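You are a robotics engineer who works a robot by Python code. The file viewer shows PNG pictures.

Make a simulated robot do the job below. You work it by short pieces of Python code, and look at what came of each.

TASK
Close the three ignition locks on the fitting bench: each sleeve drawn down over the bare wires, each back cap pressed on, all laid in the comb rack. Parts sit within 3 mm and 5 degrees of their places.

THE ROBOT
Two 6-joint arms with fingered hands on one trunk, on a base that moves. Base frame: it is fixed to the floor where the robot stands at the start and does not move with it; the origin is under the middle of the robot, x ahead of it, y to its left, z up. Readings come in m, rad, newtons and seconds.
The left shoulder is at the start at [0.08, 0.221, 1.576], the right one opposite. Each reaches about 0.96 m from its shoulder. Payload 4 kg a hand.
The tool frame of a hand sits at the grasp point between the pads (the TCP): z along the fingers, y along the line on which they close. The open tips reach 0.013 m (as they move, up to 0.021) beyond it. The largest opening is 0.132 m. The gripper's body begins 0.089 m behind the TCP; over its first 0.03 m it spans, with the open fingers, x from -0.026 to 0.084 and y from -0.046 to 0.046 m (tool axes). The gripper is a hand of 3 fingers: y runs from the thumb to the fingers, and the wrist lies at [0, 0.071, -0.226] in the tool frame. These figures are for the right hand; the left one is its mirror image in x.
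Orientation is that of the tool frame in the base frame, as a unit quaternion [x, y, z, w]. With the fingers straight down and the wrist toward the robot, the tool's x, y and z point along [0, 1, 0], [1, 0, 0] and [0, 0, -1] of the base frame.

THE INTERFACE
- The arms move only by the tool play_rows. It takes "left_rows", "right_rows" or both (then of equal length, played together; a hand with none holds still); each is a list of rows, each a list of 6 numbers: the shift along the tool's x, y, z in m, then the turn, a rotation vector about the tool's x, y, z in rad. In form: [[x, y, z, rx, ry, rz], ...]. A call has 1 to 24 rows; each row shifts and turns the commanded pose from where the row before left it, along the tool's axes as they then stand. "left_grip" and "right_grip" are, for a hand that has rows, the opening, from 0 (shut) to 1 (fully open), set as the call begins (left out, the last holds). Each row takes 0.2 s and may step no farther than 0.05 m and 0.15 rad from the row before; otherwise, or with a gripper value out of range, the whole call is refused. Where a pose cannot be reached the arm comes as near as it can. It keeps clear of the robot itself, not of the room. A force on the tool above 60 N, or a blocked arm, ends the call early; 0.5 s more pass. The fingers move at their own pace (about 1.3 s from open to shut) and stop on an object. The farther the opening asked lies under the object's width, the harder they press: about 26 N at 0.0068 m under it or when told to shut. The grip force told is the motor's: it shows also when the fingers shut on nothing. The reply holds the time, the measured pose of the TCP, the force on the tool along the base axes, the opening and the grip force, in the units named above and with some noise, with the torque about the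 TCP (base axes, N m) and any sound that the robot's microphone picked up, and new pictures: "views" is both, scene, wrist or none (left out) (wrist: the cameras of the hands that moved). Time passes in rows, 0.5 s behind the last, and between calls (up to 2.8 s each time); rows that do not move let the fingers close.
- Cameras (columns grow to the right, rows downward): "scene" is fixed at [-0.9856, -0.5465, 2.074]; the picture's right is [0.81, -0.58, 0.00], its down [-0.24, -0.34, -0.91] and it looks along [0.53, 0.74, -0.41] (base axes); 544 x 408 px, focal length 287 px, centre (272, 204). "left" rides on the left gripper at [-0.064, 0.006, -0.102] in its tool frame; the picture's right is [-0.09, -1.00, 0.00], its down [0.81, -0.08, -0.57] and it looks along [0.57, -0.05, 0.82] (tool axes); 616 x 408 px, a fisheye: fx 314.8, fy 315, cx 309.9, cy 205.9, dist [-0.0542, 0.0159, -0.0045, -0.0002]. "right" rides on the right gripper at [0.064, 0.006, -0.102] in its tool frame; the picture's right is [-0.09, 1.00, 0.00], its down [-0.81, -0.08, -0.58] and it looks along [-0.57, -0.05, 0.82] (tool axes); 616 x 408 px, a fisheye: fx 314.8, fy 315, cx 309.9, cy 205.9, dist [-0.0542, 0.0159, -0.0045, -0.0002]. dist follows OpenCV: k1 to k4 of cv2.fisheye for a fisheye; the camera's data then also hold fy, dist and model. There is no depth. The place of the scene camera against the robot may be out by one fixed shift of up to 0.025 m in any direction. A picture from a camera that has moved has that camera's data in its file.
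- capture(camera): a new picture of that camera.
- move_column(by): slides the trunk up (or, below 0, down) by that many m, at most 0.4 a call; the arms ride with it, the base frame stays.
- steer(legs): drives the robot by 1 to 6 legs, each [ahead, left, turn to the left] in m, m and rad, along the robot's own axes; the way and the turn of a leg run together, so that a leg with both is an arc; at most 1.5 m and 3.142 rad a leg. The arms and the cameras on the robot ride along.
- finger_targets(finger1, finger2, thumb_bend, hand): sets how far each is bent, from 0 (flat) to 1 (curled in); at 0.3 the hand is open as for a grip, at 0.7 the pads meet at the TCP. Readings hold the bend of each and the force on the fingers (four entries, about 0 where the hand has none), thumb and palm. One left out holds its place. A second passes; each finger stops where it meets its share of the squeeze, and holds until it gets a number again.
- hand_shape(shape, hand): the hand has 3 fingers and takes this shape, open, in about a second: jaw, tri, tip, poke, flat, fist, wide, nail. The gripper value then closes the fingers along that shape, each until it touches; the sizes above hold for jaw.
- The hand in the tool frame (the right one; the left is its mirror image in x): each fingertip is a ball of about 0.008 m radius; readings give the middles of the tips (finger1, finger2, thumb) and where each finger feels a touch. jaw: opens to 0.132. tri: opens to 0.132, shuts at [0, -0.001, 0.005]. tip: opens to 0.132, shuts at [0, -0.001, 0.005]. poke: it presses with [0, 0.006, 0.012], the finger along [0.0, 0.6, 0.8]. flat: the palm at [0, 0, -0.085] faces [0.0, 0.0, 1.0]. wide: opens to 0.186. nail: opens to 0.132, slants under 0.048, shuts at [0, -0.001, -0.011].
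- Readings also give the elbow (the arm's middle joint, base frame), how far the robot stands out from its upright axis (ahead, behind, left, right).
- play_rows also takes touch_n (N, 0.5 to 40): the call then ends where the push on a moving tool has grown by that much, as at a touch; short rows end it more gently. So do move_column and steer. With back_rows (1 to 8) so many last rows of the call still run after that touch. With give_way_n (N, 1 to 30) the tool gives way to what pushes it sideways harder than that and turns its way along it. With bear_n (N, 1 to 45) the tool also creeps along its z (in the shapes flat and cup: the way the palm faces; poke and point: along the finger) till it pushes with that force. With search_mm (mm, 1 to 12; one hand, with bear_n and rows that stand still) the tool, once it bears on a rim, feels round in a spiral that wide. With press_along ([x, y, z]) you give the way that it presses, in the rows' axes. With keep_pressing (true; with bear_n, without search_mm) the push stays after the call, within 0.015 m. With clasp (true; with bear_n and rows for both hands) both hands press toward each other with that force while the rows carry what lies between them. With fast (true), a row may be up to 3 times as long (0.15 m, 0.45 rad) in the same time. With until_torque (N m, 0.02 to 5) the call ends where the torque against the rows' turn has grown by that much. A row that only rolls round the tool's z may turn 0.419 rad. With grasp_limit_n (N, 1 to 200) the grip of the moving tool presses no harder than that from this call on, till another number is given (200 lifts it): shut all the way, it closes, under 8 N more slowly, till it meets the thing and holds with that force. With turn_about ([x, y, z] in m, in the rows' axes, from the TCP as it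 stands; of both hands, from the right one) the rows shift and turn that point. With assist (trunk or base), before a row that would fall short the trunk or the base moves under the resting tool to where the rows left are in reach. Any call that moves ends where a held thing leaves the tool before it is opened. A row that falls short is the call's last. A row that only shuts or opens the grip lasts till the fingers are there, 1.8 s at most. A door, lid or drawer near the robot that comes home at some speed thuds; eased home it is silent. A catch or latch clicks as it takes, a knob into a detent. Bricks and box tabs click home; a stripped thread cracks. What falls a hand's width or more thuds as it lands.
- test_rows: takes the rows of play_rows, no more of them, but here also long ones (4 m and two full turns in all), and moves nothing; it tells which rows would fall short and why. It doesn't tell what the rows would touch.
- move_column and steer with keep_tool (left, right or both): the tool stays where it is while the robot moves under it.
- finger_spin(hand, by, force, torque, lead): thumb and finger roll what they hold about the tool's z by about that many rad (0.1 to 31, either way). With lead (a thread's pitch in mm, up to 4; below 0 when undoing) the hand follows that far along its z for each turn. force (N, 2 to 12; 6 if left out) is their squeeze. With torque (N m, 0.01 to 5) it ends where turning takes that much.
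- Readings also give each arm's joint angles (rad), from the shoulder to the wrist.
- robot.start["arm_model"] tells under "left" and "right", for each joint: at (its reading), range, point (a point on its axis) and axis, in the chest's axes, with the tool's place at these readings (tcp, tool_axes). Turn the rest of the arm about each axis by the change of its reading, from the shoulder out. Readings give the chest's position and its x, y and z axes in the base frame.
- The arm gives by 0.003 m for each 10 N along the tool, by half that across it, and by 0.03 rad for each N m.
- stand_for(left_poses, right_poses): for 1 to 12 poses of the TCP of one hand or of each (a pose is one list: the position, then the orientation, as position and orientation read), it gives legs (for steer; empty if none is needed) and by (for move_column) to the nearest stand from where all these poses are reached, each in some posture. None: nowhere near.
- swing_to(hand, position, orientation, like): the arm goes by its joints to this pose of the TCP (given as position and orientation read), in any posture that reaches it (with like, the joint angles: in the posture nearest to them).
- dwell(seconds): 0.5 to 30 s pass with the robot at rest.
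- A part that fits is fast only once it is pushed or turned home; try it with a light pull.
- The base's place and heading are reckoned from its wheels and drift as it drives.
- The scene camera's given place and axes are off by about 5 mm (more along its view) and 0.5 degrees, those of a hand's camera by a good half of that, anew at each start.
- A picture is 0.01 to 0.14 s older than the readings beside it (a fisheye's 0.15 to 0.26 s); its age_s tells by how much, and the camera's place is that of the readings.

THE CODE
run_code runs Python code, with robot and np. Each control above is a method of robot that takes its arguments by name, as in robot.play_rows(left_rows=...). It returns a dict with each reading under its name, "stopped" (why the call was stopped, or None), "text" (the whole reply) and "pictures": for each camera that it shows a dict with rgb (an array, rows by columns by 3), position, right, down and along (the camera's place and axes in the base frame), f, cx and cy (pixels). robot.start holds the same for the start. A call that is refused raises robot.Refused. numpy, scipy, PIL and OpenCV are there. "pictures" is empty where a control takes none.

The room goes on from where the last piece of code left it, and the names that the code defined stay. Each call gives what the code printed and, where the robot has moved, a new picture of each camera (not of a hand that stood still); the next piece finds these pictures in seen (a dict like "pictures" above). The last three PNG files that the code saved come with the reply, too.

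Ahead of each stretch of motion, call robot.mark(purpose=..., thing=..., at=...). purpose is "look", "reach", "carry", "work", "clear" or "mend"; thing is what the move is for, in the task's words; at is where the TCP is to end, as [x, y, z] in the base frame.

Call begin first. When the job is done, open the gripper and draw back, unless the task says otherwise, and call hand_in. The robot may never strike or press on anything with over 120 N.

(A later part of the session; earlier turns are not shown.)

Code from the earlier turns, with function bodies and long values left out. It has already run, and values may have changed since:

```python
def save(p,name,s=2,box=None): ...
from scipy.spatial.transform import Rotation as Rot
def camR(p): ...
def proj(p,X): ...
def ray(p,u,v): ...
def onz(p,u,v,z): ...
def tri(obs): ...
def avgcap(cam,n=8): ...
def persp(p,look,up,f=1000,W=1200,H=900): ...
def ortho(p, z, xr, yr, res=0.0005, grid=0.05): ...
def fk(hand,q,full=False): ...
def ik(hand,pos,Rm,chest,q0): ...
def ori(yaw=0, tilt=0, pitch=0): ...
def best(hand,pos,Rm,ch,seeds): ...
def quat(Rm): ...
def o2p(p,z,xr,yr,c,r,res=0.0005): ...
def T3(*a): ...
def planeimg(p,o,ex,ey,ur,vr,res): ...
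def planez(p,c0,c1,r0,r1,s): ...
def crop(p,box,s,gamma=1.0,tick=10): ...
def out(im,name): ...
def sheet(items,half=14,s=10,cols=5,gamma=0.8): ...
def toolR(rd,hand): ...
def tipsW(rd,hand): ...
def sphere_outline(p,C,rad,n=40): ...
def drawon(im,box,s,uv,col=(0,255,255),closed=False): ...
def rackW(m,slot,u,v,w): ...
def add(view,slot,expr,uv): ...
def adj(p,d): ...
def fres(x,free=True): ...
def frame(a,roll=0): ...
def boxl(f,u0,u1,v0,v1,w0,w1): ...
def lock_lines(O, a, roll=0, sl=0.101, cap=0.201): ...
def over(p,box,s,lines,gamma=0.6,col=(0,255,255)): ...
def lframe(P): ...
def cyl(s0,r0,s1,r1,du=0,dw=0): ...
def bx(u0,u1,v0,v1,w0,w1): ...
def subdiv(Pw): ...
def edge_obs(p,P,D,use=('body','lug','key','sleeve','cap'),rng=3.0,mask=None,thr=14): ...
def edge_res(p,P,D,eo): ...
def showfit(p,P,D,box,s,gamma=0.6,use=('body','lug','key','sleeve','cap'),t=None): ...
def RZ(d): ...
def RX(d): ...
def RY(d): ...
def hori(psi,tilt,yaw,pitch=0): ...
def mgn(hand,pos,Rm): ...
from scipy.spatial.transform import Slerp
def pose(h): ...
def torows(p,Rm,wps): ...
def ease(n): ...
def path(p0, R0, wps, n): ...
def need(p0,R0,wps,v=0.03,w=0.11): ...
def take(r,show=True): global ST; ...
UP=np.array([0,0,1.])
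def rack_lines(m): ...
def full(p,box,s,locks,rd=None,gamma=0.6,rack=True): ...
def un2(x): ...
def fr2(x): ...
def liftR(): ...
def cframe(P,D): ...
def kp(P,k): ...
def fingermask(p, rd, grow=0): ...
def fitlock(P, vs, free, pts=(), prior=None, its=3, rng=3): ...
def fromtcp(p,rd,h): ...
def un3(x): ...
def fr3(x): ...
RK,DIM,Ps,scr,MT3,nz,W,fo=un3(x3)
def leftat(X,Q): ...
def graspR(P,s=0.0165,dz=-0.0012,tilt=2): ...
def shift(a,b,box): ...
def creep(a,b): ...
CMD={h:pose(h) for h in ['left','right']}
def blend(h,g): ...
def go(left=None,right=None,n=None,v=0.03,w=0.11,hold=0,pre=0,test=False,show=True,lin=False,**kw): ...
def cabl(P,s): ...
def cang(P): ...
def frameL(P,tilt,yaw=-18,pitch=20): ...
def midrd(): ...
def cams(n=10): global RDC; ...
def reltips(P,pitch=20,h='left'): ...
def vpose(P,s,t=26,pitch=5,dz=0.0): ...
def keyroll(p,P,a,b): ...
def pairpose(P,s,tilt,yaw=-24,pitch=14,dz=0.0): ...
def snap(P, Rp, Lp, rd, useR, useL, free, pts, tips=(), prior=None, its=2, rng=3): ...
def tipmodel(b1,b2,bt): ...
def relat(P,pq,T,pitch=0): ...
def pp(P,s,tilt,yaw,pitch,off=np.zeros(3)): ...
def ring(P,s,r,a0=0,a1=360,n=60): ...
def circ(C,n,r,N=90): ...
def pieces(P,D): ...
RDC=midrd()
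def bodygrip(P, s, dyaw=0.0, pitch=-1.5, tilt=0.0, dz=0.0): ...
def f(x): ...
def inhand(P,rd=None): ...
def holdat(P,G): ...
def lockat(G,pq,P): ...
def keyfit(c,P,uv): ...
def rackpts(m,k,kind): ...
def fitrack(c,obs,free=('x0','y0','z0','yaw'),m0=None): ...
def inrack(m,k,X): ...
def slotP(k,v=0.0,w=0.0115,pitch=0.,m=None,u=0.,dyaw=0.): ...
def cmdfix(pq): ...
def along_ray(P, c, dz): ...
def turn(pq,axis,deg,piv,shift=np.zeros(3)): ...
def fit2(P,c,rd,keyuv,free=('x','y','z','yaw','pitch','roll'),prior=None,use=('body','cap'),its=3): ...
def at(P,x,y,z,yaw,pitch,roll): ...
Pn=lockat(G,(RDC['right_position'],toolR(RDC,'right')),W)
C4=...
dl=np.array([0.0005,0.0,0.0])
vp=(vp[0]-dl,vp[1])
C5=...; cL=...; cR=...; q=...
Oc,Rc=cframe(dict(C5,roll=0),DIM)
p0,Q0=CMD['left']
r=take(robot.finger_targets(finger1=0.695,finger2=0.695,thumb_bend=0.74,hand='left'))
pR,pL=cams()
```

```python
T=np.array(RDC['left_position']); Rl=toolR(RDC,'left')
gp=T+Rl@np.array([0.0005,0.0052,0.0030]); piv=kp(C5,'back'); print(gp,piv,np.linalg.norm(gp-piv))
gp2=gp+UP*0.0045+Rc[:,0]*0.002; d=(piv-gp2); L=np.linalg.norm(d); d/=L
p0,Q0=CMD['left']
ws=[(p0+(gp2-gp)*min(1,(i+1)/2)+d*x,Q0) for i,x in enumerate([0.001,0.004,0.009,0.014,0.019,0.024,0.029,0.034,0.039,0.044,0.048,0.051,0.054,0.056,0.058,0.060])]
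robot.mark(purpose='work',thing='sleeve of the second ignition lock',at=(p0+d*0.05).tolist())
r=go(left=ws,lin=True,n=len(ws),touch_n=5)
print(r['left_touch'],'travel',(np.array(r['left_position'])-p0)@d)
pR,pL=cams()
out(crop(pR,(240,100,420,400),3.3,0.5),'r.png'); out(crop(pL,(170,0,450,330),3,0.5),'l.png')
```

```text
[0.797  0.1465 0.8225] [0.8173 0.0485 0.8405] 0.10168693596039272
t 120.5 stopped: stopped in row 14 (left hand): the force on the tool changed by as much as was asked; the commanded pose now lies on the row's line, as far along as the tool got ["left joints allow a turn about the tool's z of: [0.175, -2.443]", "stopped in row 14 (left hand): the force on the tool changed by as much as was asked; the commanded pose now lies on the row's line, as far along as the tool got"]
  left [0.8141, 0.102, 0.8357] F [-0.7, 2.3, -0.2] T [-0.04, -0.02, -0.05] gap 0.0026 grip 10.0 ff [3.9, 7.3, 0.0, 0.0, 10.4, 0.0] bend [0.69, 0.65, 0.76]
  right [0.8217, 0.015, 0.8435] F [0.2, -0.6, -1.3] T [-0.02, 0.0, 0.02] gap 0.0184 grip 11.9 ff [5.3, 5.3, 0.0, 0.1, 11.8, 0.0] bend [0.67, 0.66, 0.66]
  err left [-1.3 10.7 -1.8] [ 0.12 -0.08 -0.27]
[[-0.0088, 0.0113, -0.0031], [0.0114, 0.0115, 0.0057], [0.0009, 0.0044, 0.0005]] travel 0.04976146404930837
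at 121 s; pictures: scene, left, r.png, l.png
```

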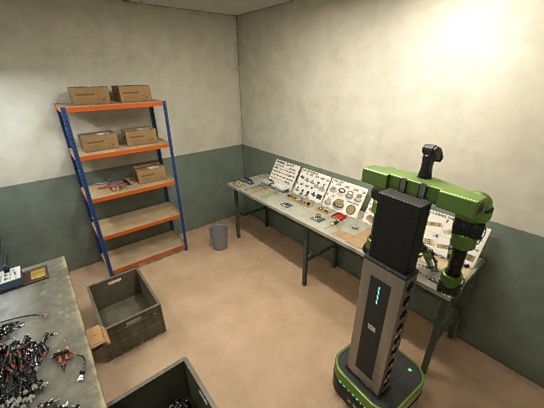

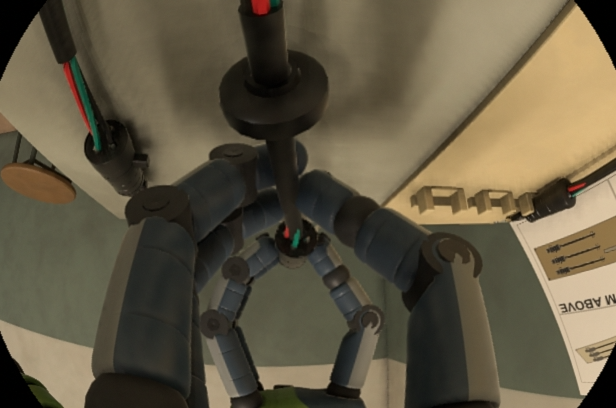

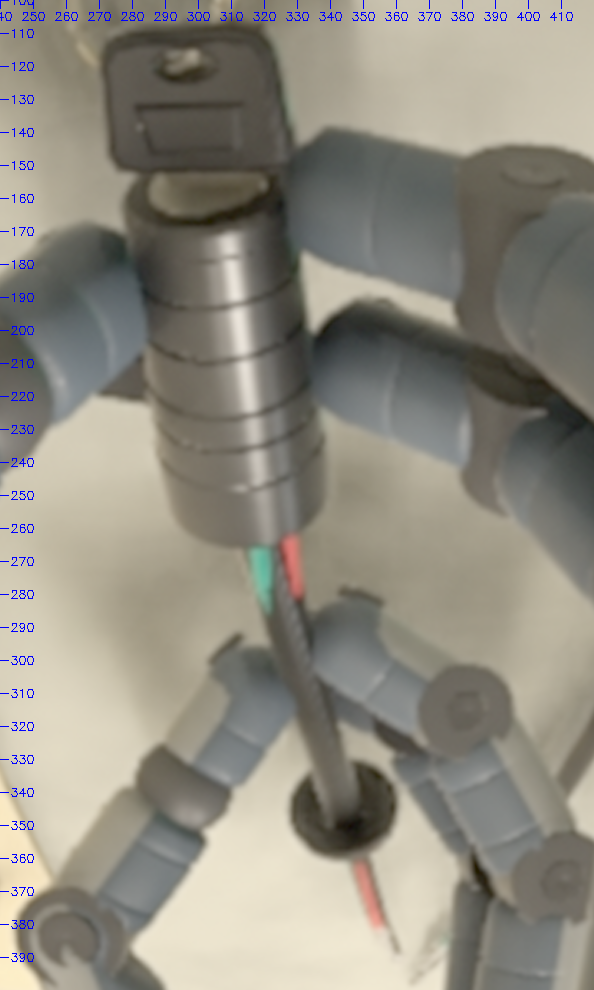

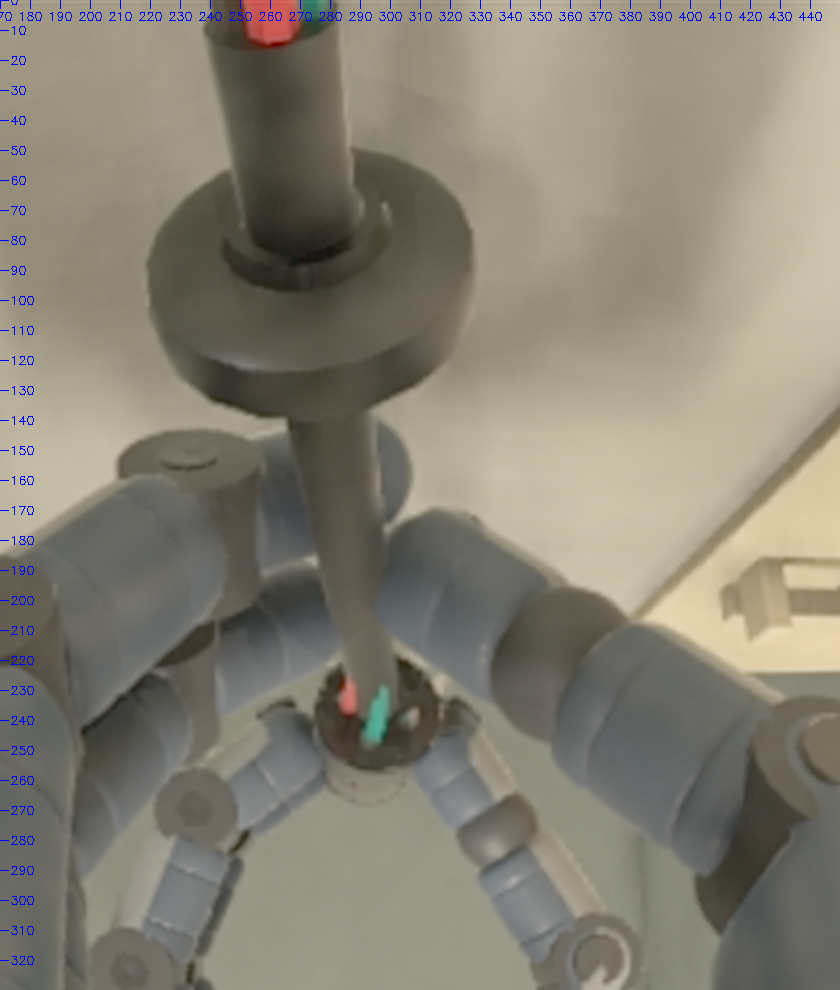

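```python
C6,q,cR,cL=snap(dict(C5,sl=0.051,cap=0.149,by=np.radians(5),bp=np.radians(-2)),pR,pL,RDC,('body','sleeve','cap'),('sleeve','cap'),['x','y','z','yaw','pitch','by','bp','sl','cap'],[('R','front',303,159),('R','cap',344,345),('L','cap',273,96),('L','sb',261,0),('L','back',295,237)],prior=dict(x=0.001,y=0.001,z=0.001,pitch=0.02,yaw=0.02),its=3,rng=3)
print(cang(C6))
Cg=dict(C6,by=np.radians(2),bp=np.radians(-8.5)-C6['pitch'])
for t,y,p in [(-5,-18,20),(-3,-18,14),(0,-18,12),(-3,-16,12),(0,-20,16)]:
    pq=pairpose(Cg,0.172,t,y,p); print(t,y,p,round(mgn('left',*pq),3),(pq[0]+tipmodel(.62,.62,.62)@pq[1].T)[:,2].round(4),relat(Cg,pq,tipmodel(.62,.675,.68),p).tolist())
```

```text
{'x': 0.8237, 'y': 0.0014, 'z': 0.8434, 'yaw': 6.8, 'pitch': -4.1, 'roll': -2.0, 'sl': 0.0548, 'cap': 0.1546, 'cu': 0.0, 'cw': 0.0, 'by': 5.7, 'bp': 0.1} rms 0.55 dl [ 0.      0.     -0.0001  0.0001 -0.0001 -0.0006]
(np.float64(12.501702363930104), np.float64(-3.8333587761674153))
-5 -18 20 0.349 [0.8139 0.8135 0.8302] [[-13.2, 196.1, 0.2], [-13.4, 170.7, -0.8], [13.7, 173.2, 0.7]]
-3 -18 14 0.247 [0.8161 0.8157 0.8279] [[-13.5, 195.9, 1.1], [-13.4, 170.6, -0.8], [13.7, 173.3, 0.8]]
0 -18 12 0.249 [0.8177 0.8165 0.8271] [[-13.7, 195.7, 2.4], [-13.4, 170.6, -0.9], [13.7, 173.3, 0.9]]
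-3 -16 12 0.271 [0.8164 0.8165 0.8271] [[-14.5, 195.3, 1.1], [-13.4, 170.0, -0.9], [13.6, 173.9, 0.9]]
0 -20 16 0.267 [0.817  0.815  0.8286] [[-12.6, 196.3, 2.4], [-13.5, 171.2, -0.9], [13.7, 172.7, 0.9]]
at 121 s; pictures: none, as the robot has not moved
```

```python
pR,pL=cams(40)
cR=fromtcp(pR,q,'right'); cL=fromtcp(pL,q,'left')
t=crop(cL,(268,205,325,265),14,0.35)
Oc,Rc=cframe(dict(C6,roll=0),DIM)
def cring(P,s,r,n=40):
    Oc,Rc=cframe(dict(P,roll=0),DIM); a=np.linspace(0,2*np.pi,n); return Oc+Rc[:,1]*s+np.outer(np.cos(a)*r,Rc[:,0])+np.outer(np.sin(a)*r,Rc[:,2])
out(t,'l.png')
box=(200,0,350,150); t=crop(cL,box,6,0.45)
for s,c in [(0.178,(0,255,255)),(0.182,(255,255,0))]: drawon(t,box,6,proj(cL,cring(C6,s,0.00363)),c)
drawon(t,box,6,proj(cL,cring(C6,C6['cap']+0.0056,0.0118)),(255,0,255)); out(t,'l2.png')
box=(300,250,380,400); t=crop(cR,box,6.5,0.5)
for s,c in [(0.178,(0,255,255)),(0.182,(255,255,0)),(0.232,(0,255,0))]: drawon(t,box,6.5,proj(cR,cring(C6,s,0.00363)),c)
out(t,'r.png')
```

```text
at 121 s; pictures: l.png, l2.png, r.png
```

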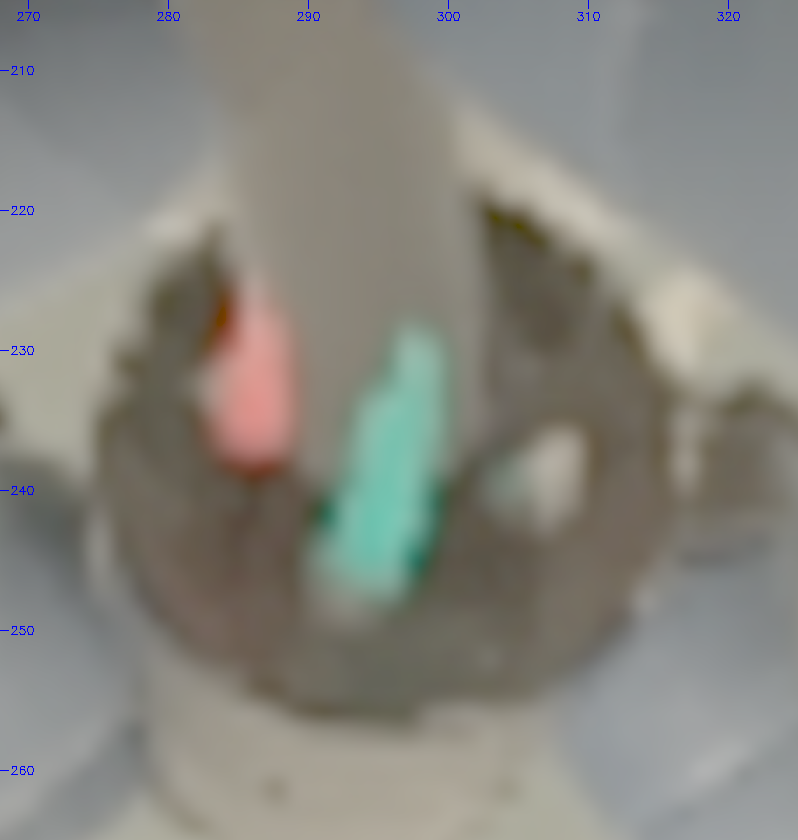

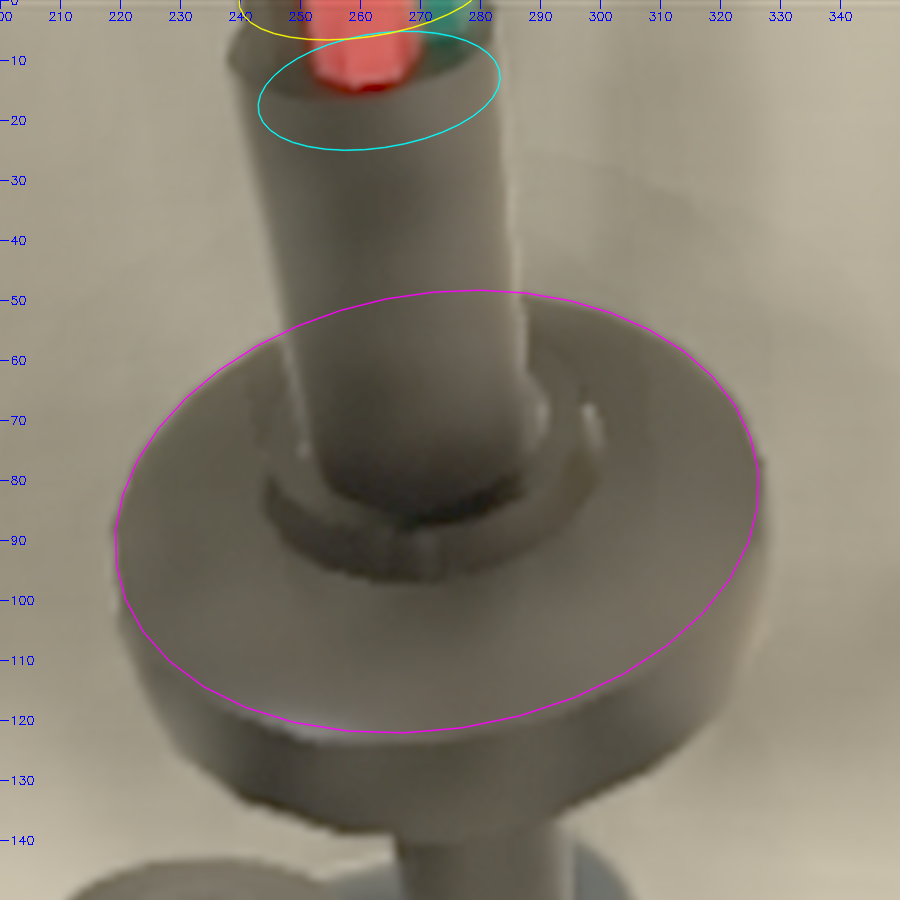

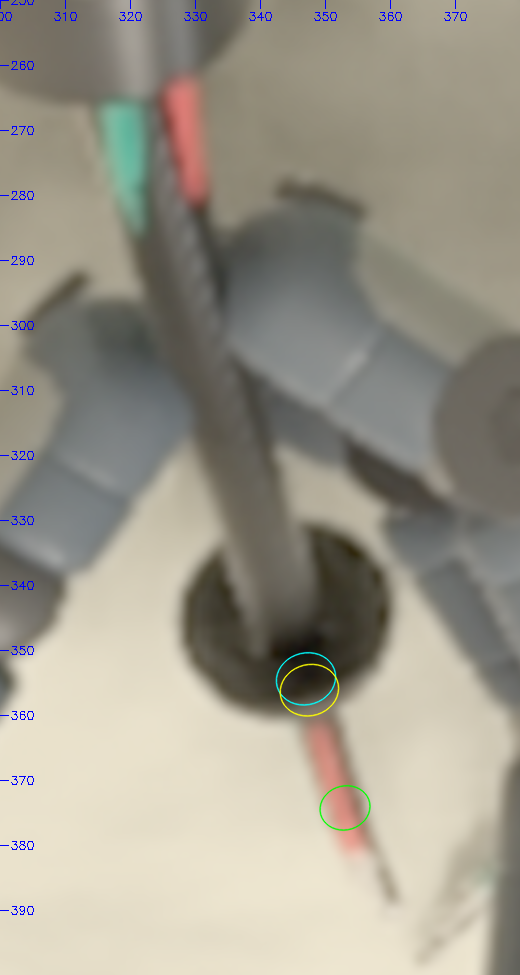

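```python
p0,Q0=CMD['left']; d=-cframe(C6,DIM)[1][:,1]
ws=[(p0+d*0.0013*(i+1),Q0) for i in range(7)]
r=go(left=ws,lin=True,n=len(ws),touch_n=5.5)
print(r['left_touch'],'travel',(np.array(r['left_position'])-p0)@d)
pR,pL=cams(20)
out(crop(pL,(200,0,350,270),3.7,0.45),'l.png'); out(crop(pR,(260,100,400,400),3.3,0.5),'r.png')
```

```text
t 122.3 stopped: stopped in row 7 (left hand): the force on the tool changed by as much as was asked; the commanded pose now lies on the row's line, as far along as the tool got ["left joints allow a turn about the tool's z of: [0.175, -2.443]", "stopped in row 7 (left hand): the force on the tool changed by as much as was asked; the commanded pose now lies on the row's line, as far along as the tool got"]
  left [0.8151, 0.0998, 0.8364] F [-1.0, 2.8, -0.1] T [-0.01, -0.02, -0.04] gap 0.0022 grip 10.4 ff [3.8, 7.3, 0.1, 0.0, 10.4, 0.1] bend [0.69, 0.64, 0.77]
  right [0.8205, 0.0133, 0.8448] F [0.0, -1.7, -0.6] T [-0.01, 0.02, 0.02] gap 0.0184 grip 10.8 ff [5.2, 5.5, 0.1, 0.0, 11.8, 0.1] bend [0.67, 0.66, 0.66]
  err left [-1.   6.7  0.1] [-0.08  0.07 -0.03]
[[-0.0093, 0.0121, -0.0041], [0.011, 0.0106, 0.0065], [0.0004, 0.0042, 0.0]] travel 0.0024058144390075127
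at 122 s; pictures: scene, l.png, r.png
```

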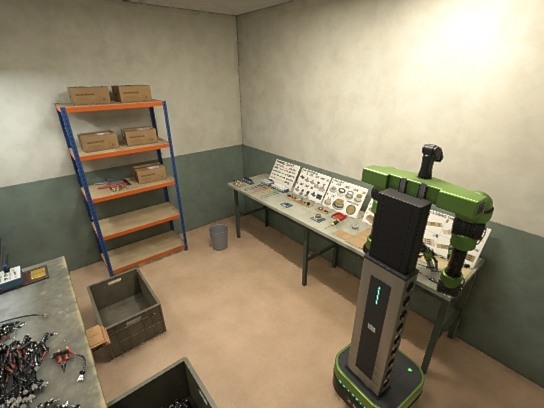

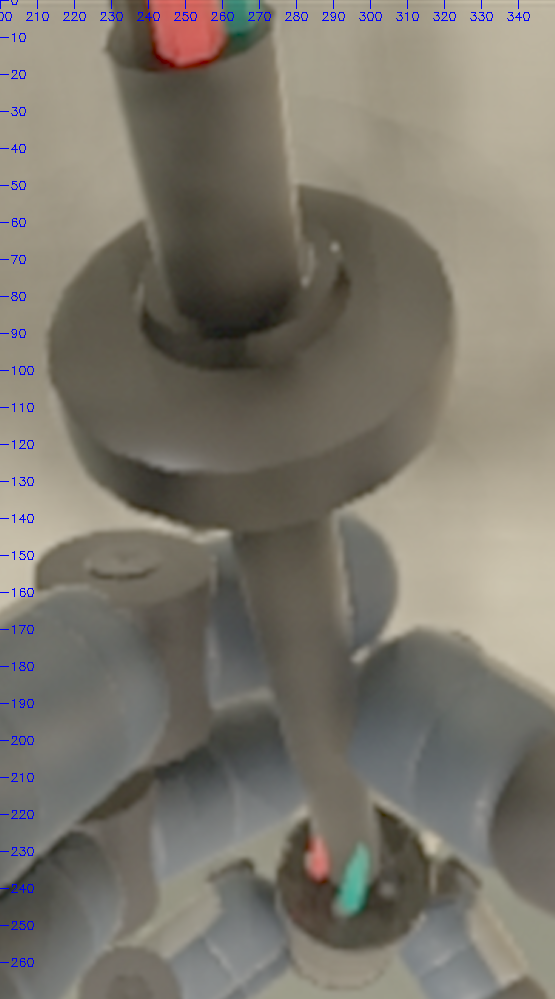

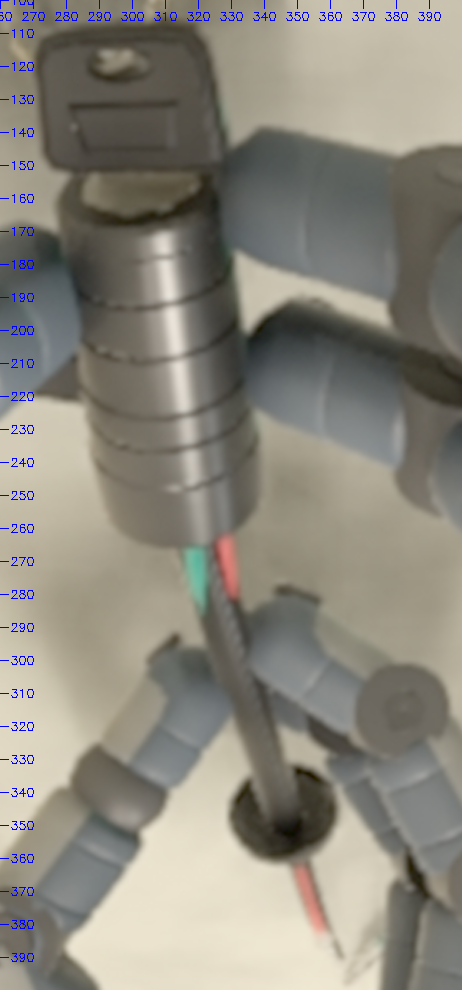

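```python
p0,Q0=CMD['left']
Cg=dict(C6,by=np.radians(2.5),bp=np.radians(-8)-C6['pitch'],sl=0.052,cap=0.153)
pq=pairpose(Cg,0.176,-3,-18,14); hv=(pq[0]+UP*0.018,pq[1])
mid=((p0+pq[0])/2+UP*0.033,Slerp([0,1],Rot.from_matrix([Q0,pq[1]]))(0.45).as_matrix())
print(mgn('left',*mid),mgn('left',*hv))
robot.mark(purpose='reach',thing='back cap of the second ignition lock',at=pq[0].tolist())
r=go(left=[(p0+UP*0.015-d*0.004,Q0),mid,hv],n=11,pre=1,left_grip=0.27)
pR,pL=cams()
out(full(pL,(150,0,470,330),3,[Cg],RDC,gamma=0.5,rack=False),'l.png'); out(full(pR,(240,100,420,400),3.3,[Cg],RDC,gamma=0.5,rack=False),'r.png')
```

```text
0.31843625254744357 0.22569812225772568
t 126.1 stopped: None ["left joints allow a turn about the tool's z of: [0.0, -1.92]"]
  left [0.7966, 0.1795, 0.8456] F [-0.3, 0.6, 0.1] T [-0.01, -0.03, 0.0] gap 0.0362 grip 0.1 ff [0.0, 0.0, 0.0, 0.0, 0.1, 0.0] bend [0.59, 0.59, 0.59]
  right [0.8205, 0.0137, 0.8447] F [-0.4, 0.3, -1.0] T [0.0, -0.01, 0.0] gap 0.0184 grip 11.4 ff [5.3, 5.8, 0.0, 0.0, 11.3, 0.0] bend [0.67, 0.66, 0.66]
  err left [-0.5 -0.5  0.6] [-0.05 -0.06  0.29]
at 126 s; pictures: scene, left, l.png, r.png
```

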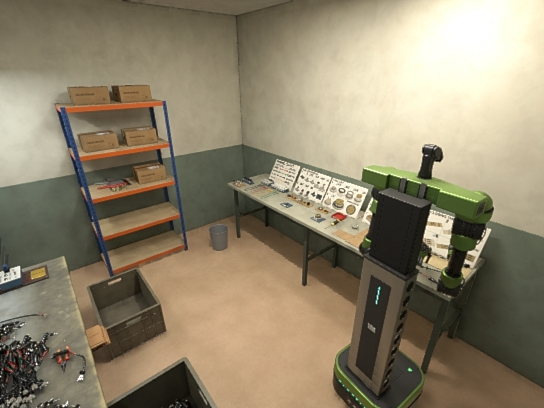

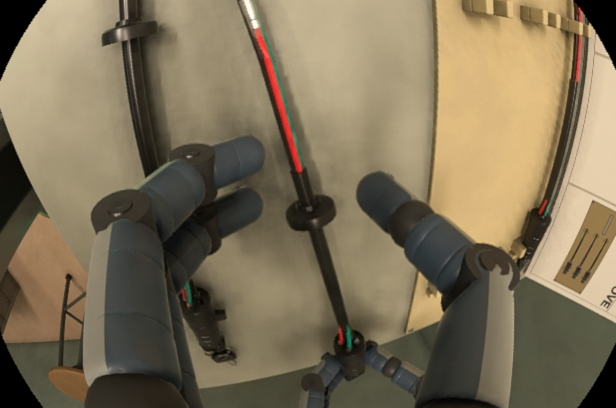

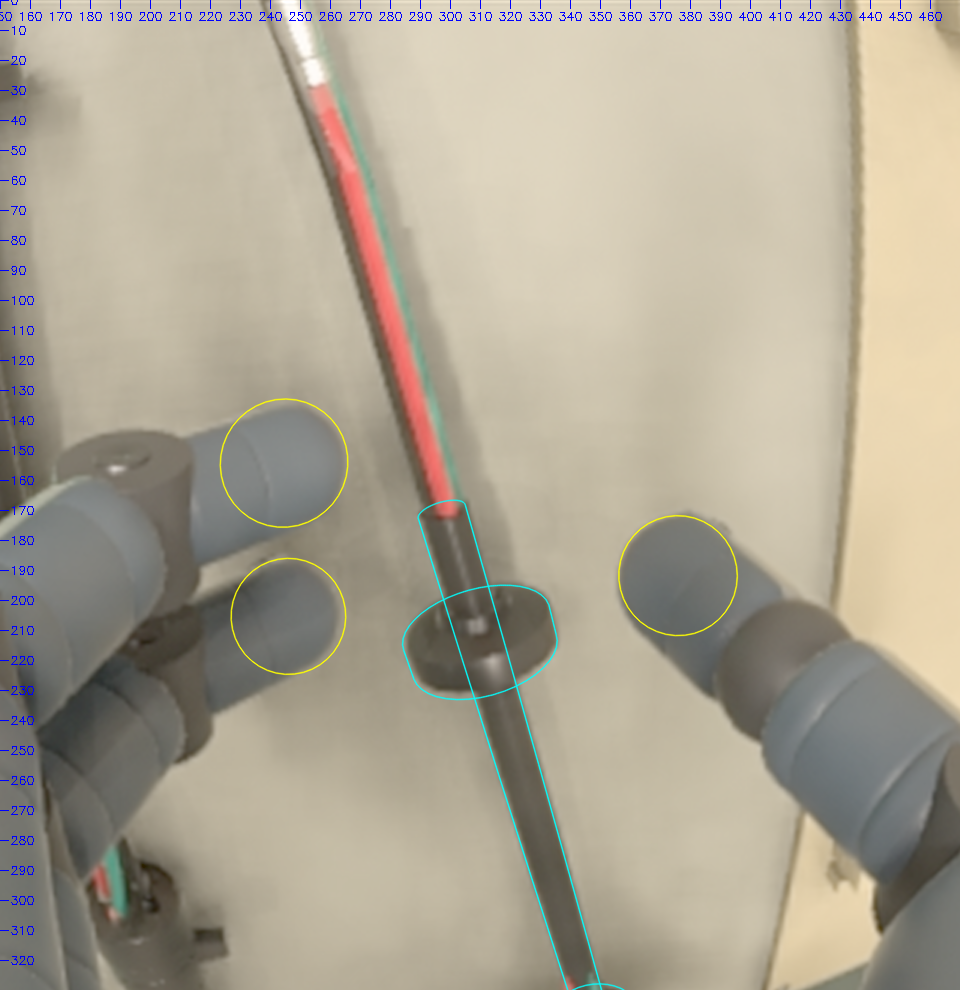

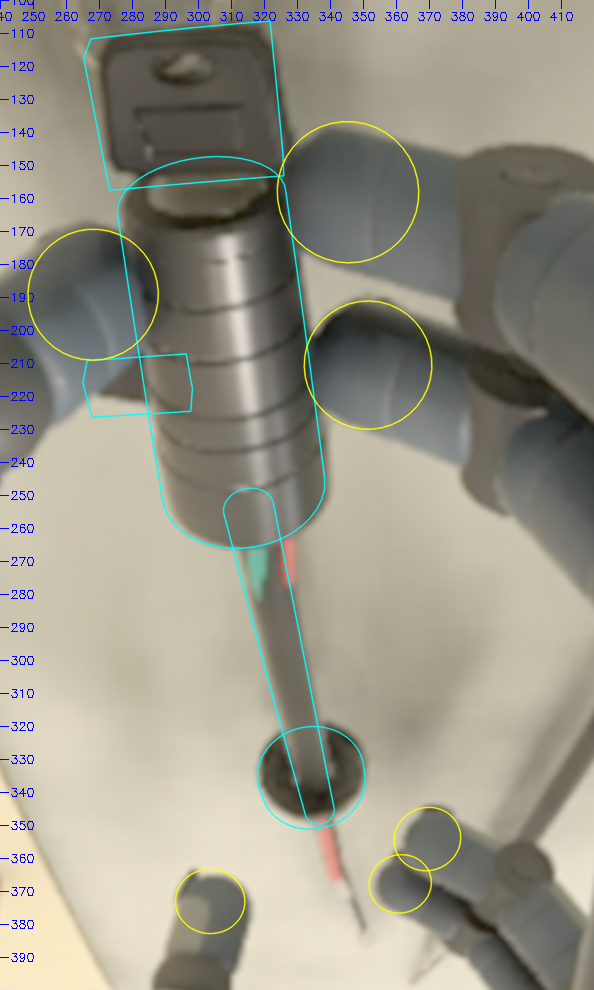

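```python
C7,q,cR,cL=snap(Cg,pR,pL,RDC,('body','sleeve','cap'),('sleeve','cap','body'),['x','y','z','yaw','pitch','by','bp','sl','cap'],[('R','front',303,159.5),('L','sb',298,169.5)],prior=dict(x=0.001,y=0.001,z=0.001,pitch=0.02,yaw=0.02),its=3,rng=3)
dl=np.array(q['left_position'])-np.array(RDC['left_position']); print(cang(C7),dl)
ws=[pp(C7,0.172,-3,-18,14,dl),pp(C7,0.14,-9,-20,17,dl),pp(C7,0.10,-16,-23,19,dl),pp(C7,0.064,-18,-24,20,dl)]
print([round(mgn('left',*w),3) for w in ws],cabl(C7,0.172))
take(robot.finger_targets(finger1=0.60,finger2=0.678,thumb_bend=0.683,hand='left'),False)
r=go(left=[ws[0]],n=4,show=False); print(r['left_wrist_force'],r['left_finger forces'],r['stopped'])
robot.mark(purpose='work',thing='back cap of the second ignition lock',at=ws[-1][0].tolist())
r=go(left=ws[1:],n=14)
pR,pL=cams()
print(reltips(C7,20)*1000)
out(full(pL,(230,120,420,330),4.5,[C7],RDC,gamma=0.5,rack=False),'l.png')
out(full(pR,(230,100,420,340),4,[C7],RDC,gamma=0.5,rack=False),'r.png')
```

```text
{'x': 0.8232, 'y': 0.001, 'z': 0.8438, 'yaw': 7.1, 'pitch': -4.0, 'roll': -2.0, 'sl': 0.0526, 'cap': 0.1538, 'cu': 0.0, 'cw': 0.0, 'by': 1.8, 'bp': -5.4} rms 0.24 dl [-0.0009  0.0008 -0.0002  0.0005  0.0001 -0.0007]
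(np.float64(9.08530336177809), np.float64(-9.26547136372799)) [-0.0009  0.0008 -0.0002]
[np.float64(0.261), np.float64(0.278), np.float64(0.236), np.float64(0.341)] [0.7979 0.1693 0.8204]
[-0.3, 0.2, 0.7] [0.0, 0.0, 0.0, 0.0, 0.0, 0.0] None
t 131.8 stopped: None ["left joints allow a turn about the tool's z of: [0.0, -1.222]"]
  left [0.8163, 0.0686, 0.8402] F [0.2, -0.2, -0.6] T [0.01, -0.01, 0.01] gap 0.0244 grip 0.0 ff [0.0, 0.0, 0.0, 0.0, 0.0, 0.1] bend [0.6, 0.67, 0.68]
  right [0.8205, 0.0136, 0.8447] F [0.8, -0.1, -0.3] T [-0.03, -0.03, -0.01] gap 0.0184 grip 11.3 ff [5.4, 5.7, 0.0, 0.0, 11.3, 0.0] bend [0.67, 0.66, 0.66]
  err left [ 0.4 -1.5 -1.2] [0.23 0.05 0.43]
[[-13.0981  89.8141  -6.0852]
 [-13.9505  62.883   -1.1913]
 [ 14.0989  62.5931  -0.3653]]
at 132 s; pictures: scene, left, l.png, r.png
```

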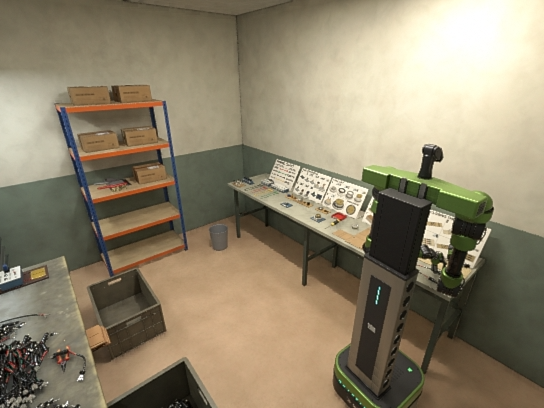

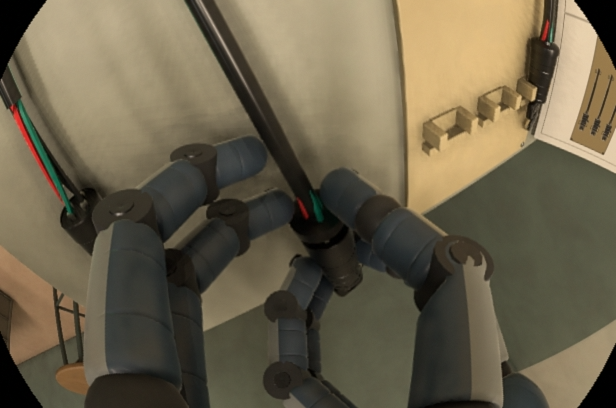

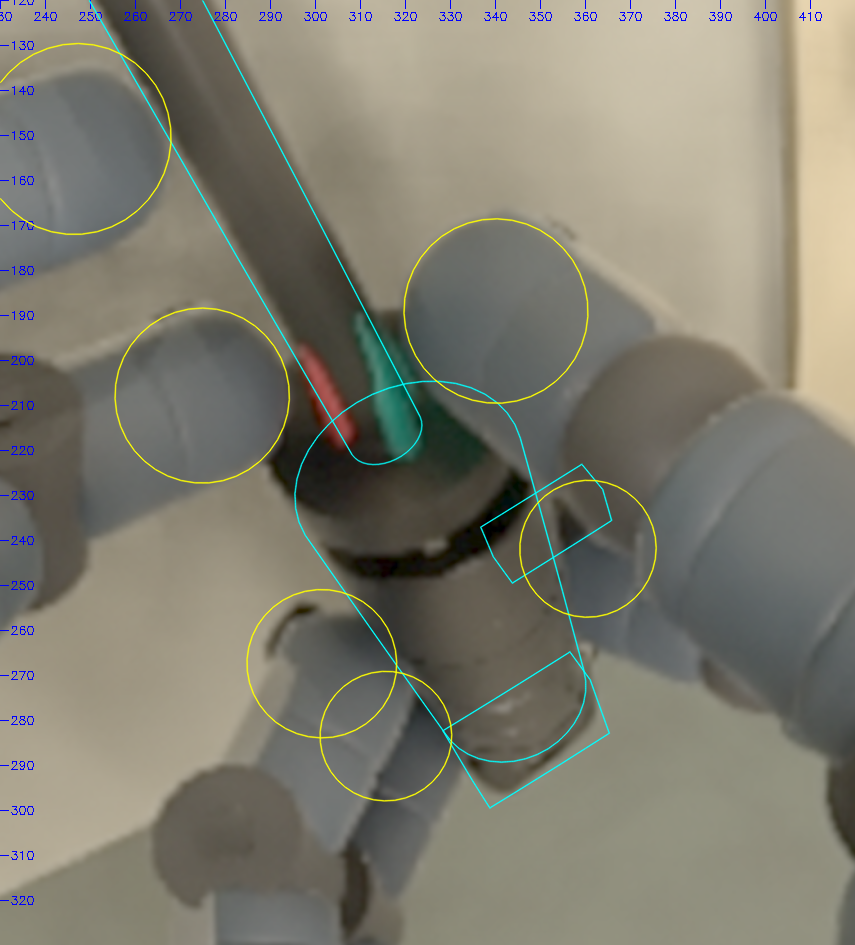

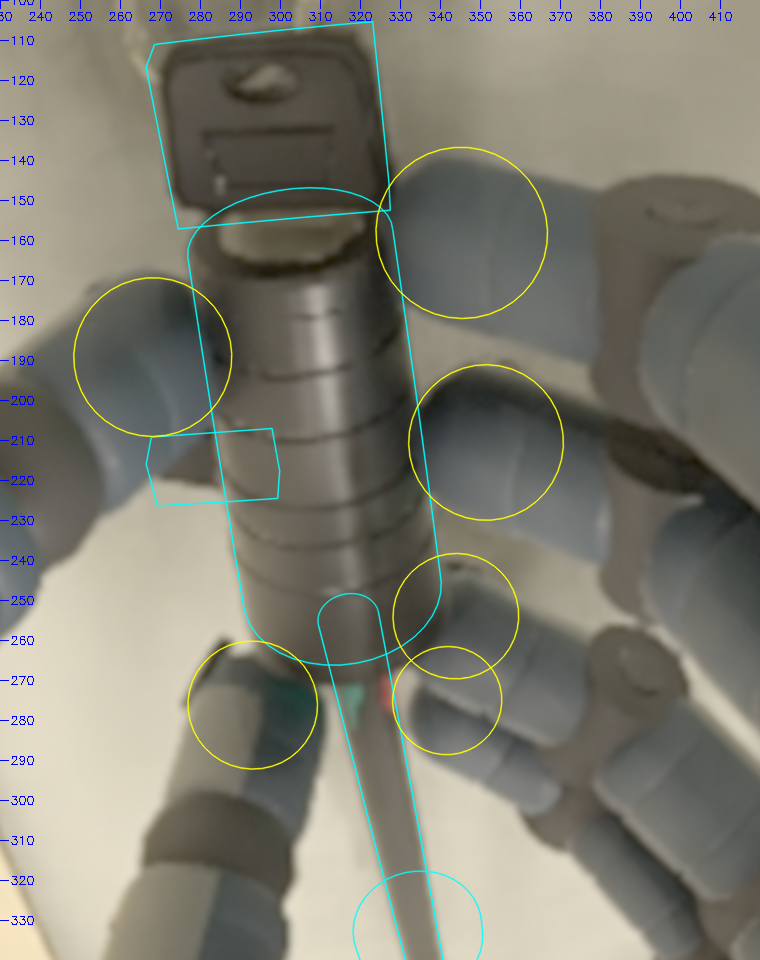

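```python
r=take(robot.finger_targets(finger1=0.60,finger2=0.692,thumb_bend=0.688,hand='left')); print(r['left_fingertips'])
ax=RZ(7.6)@RX(-4.5)@np.array([0,1,0.])
p0,Q0=CMD['left']
xs=[0.002,0.004,0.006,0.0075,0.009,0.0105,0.012,0.0135,0.015,0.0162,0.0174]
robot.mark(purpose='work',thing='back cap of the second ignition lock',at=(p0-ax*0.012).tolist())
r=go(left=[(p0-ax*x+UP*min(0.002,max(0,(x-0.003))*0.25),Q0) for x in xs],lin=True,n=len(xs),touch_n=11.5)
print(r['left_touch'],r['left_fingertips'])
pR,pL=cams()
out(crop(pL,(250,150,390,300),6.5,0.45),'l.png')
out(crop(pR,(240,100,380,300),5,0.5),'r.png')
```

```text
t 132.6 stopped: None []
  left [0.8162, 0.0686, 0.8402] F [-0.5, -0.8, -0.6] T [0.02, -0.04, 0.01] gap 0.0244 grip 0.1 ff [0.1, 0.2, 0.1, 0.1, 0.1, 0.0] bend [0.6, 0.69, 0.68]
  right [0.8205, 0.0136, 0.8448] F [0.3, 0.0, -0.2] T [0.0, -0.04, 0.02] gap 0.0184 grip 11.5 ff [5.4, 5.6, 0.1, 0.0, 11.4, 0.0] bend [0.67, 0.66, 0.66]
[[-0.0128, 0.0248, 0.0055], [0.0126, 0.0103, 0.0048], [-0.0003, -0.012, 0.0038]]
t 135.5 stopped: stopped in row 11 (left hand): the force on the tool changed by as much as was asked; the commanded pose now lies on the row's line, as far along as the tool got ["left joints allow a turn about the tool's z of: [0.0, -1.047]", "stopped in row 11 (left hand): the force on the tool changed by as much as was asked; the commanded pose now lies on the row's line, as far along as the tool got"]
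  left [0.8169, 0.0588, 0.8422] F [0.2, 2.4, -1.0] T [0.0, 0.05, -0.05] gap 0.0235 grip 1.2 ff [0.0, 2.3, 0.0, 0.0, 0.6, 0.0] bend [0.6, 0.68, 0.68]
  right [0.8234, 0.0086, 0.8461] F [0.6, -2.3, -0.2] T [0.0, -0.01, 0.0] gap 0.0178 grip 12.0 ff [5.5, 5.9, 0.0, 0.0, 12.2, 0.0] bend [0.68, 0.66, 0.66]
  err left [-1.4  6.2 -2.4] [0.55 0.16 0.33]
[None, [0.0165, 0.0085, 0.009], [0.0082, -0.0123, 0.0063]] [[-0.0128, 0.0248, 0.0055], [0.0115, 0.011, 0.005], [-0.0003, -0.012, 0.0038]]
at 135 s; pictures: scene, right, left, l.png, r.png
```

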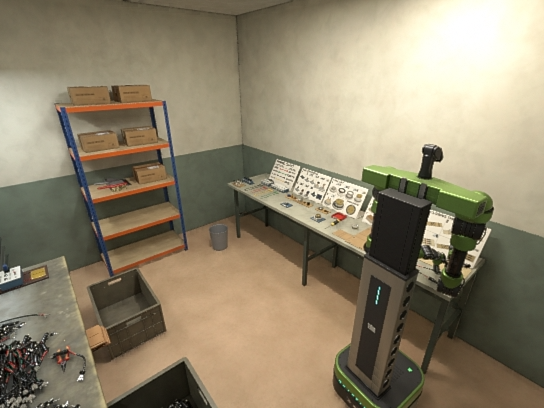

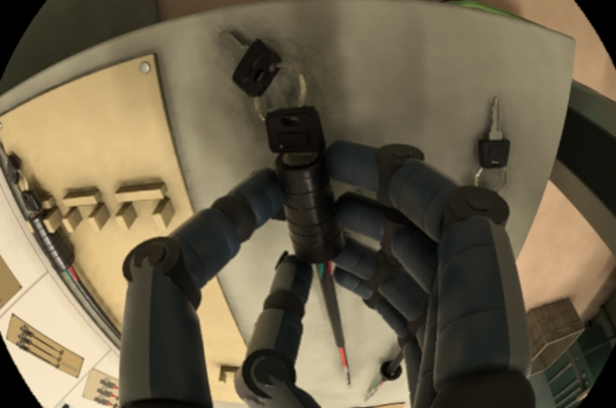

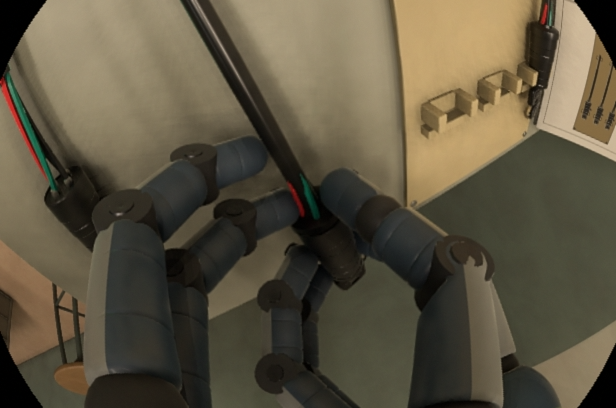

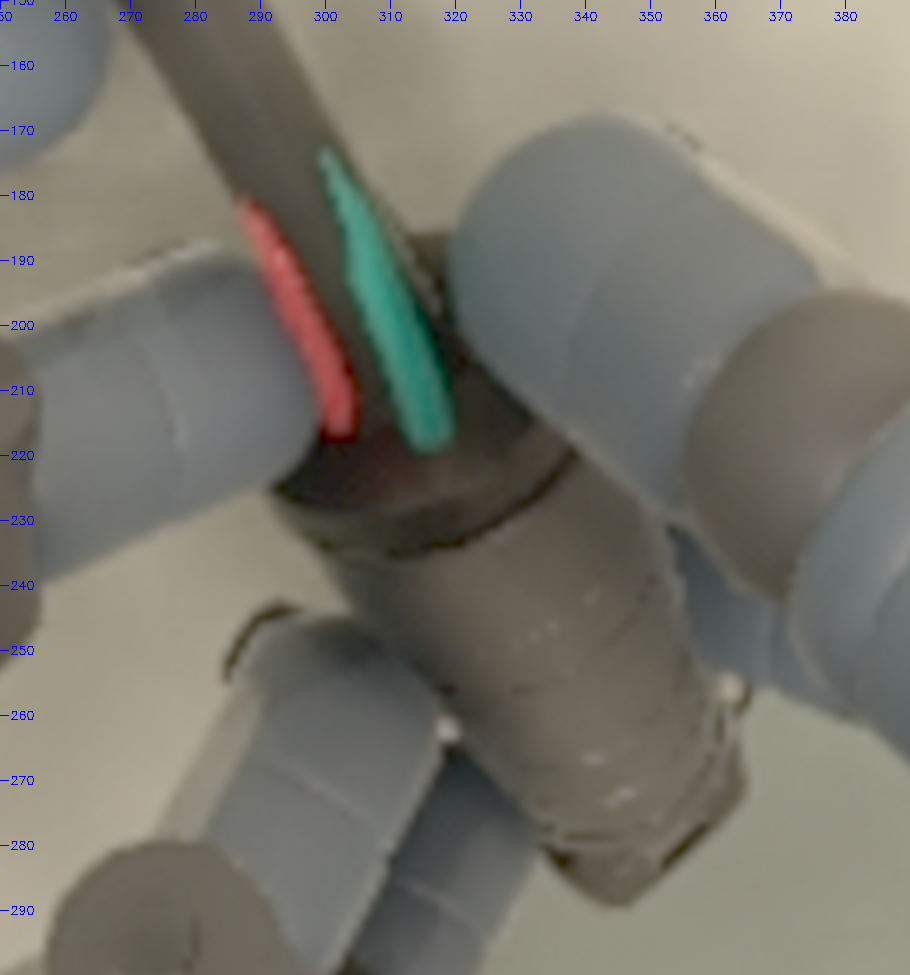

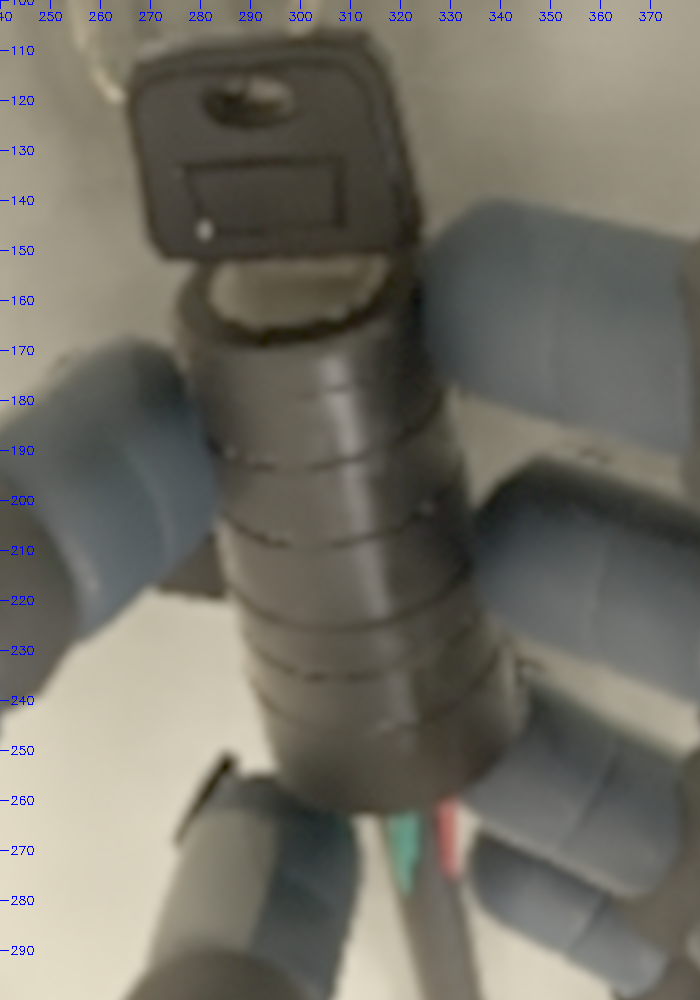

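```python
p0,Q0=CMD['left']
xs=[(0.0004,0.0008),(0.0009,0.0016),(0.0016,0.0024),(0.0025,0.003),(0.0037,0.0032),(0.005,0.0032),(0.0063,0.0032),(0.0075,0.0032),(0.0085,0.0032)]
r=go(left=[(p0-ax*x+UP*z,Q0) for x,z in xs],lin=True,n=len(xs),touch_n=10)
print(r['left_touch'],r['left_fingertips'])
pR,pL=cams()
out(crop(pL,(250,150,390,300),6.5,0.45),'l.png')
out(crop(pR,(240,100,380,300),5,0.5),'r.png')
```

```text
t 137.7 stopped: stopped in row 9 (left hand): the held thing left the tool; the commanded pose is now the measured one ["left joints allow a turn about the tool's z of: [0.0, -1.047]", 'heard: snap', 'stopped in row 9 (left hand): the held thing left the tool; the commanded pose is now the measured one']
  left [0.817, 0.0547, 0.8459] F [-1.0, 4.3, -0.5] T [0.04, 0.01, -0.03] gap 0.0238 grip 2.7 ff [0.3, 3.0, 0.1, 0.0, 2.1, 0.0] bend [0.6, 0.67, 0.68]
  right [0.8227, 0.0065, 0.8455] F [0.2, -3.4, -0.2] T [-0.02, 0.03, 0.02] gap 0.0177 grip 11.9 ff [5.6, 6.2, 0.0, 0.1, 11.5, 0.0] bend [0.68, 0.65, 0.66]
  err left [-1.   4.3 -0.2] [-0.24 -0.01 -0.47]
[None, [0.0178, 0.0089, 0.0095], [0.007, -0.01, 0.0063]] [[-0.0128, 0.0248, 0.0055], [0.0121, 0.0117, 0.0061], [-0.0003, -0.012, 0.0038]]
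at 138 s; pictures: scene, left, l.png, r.png
```

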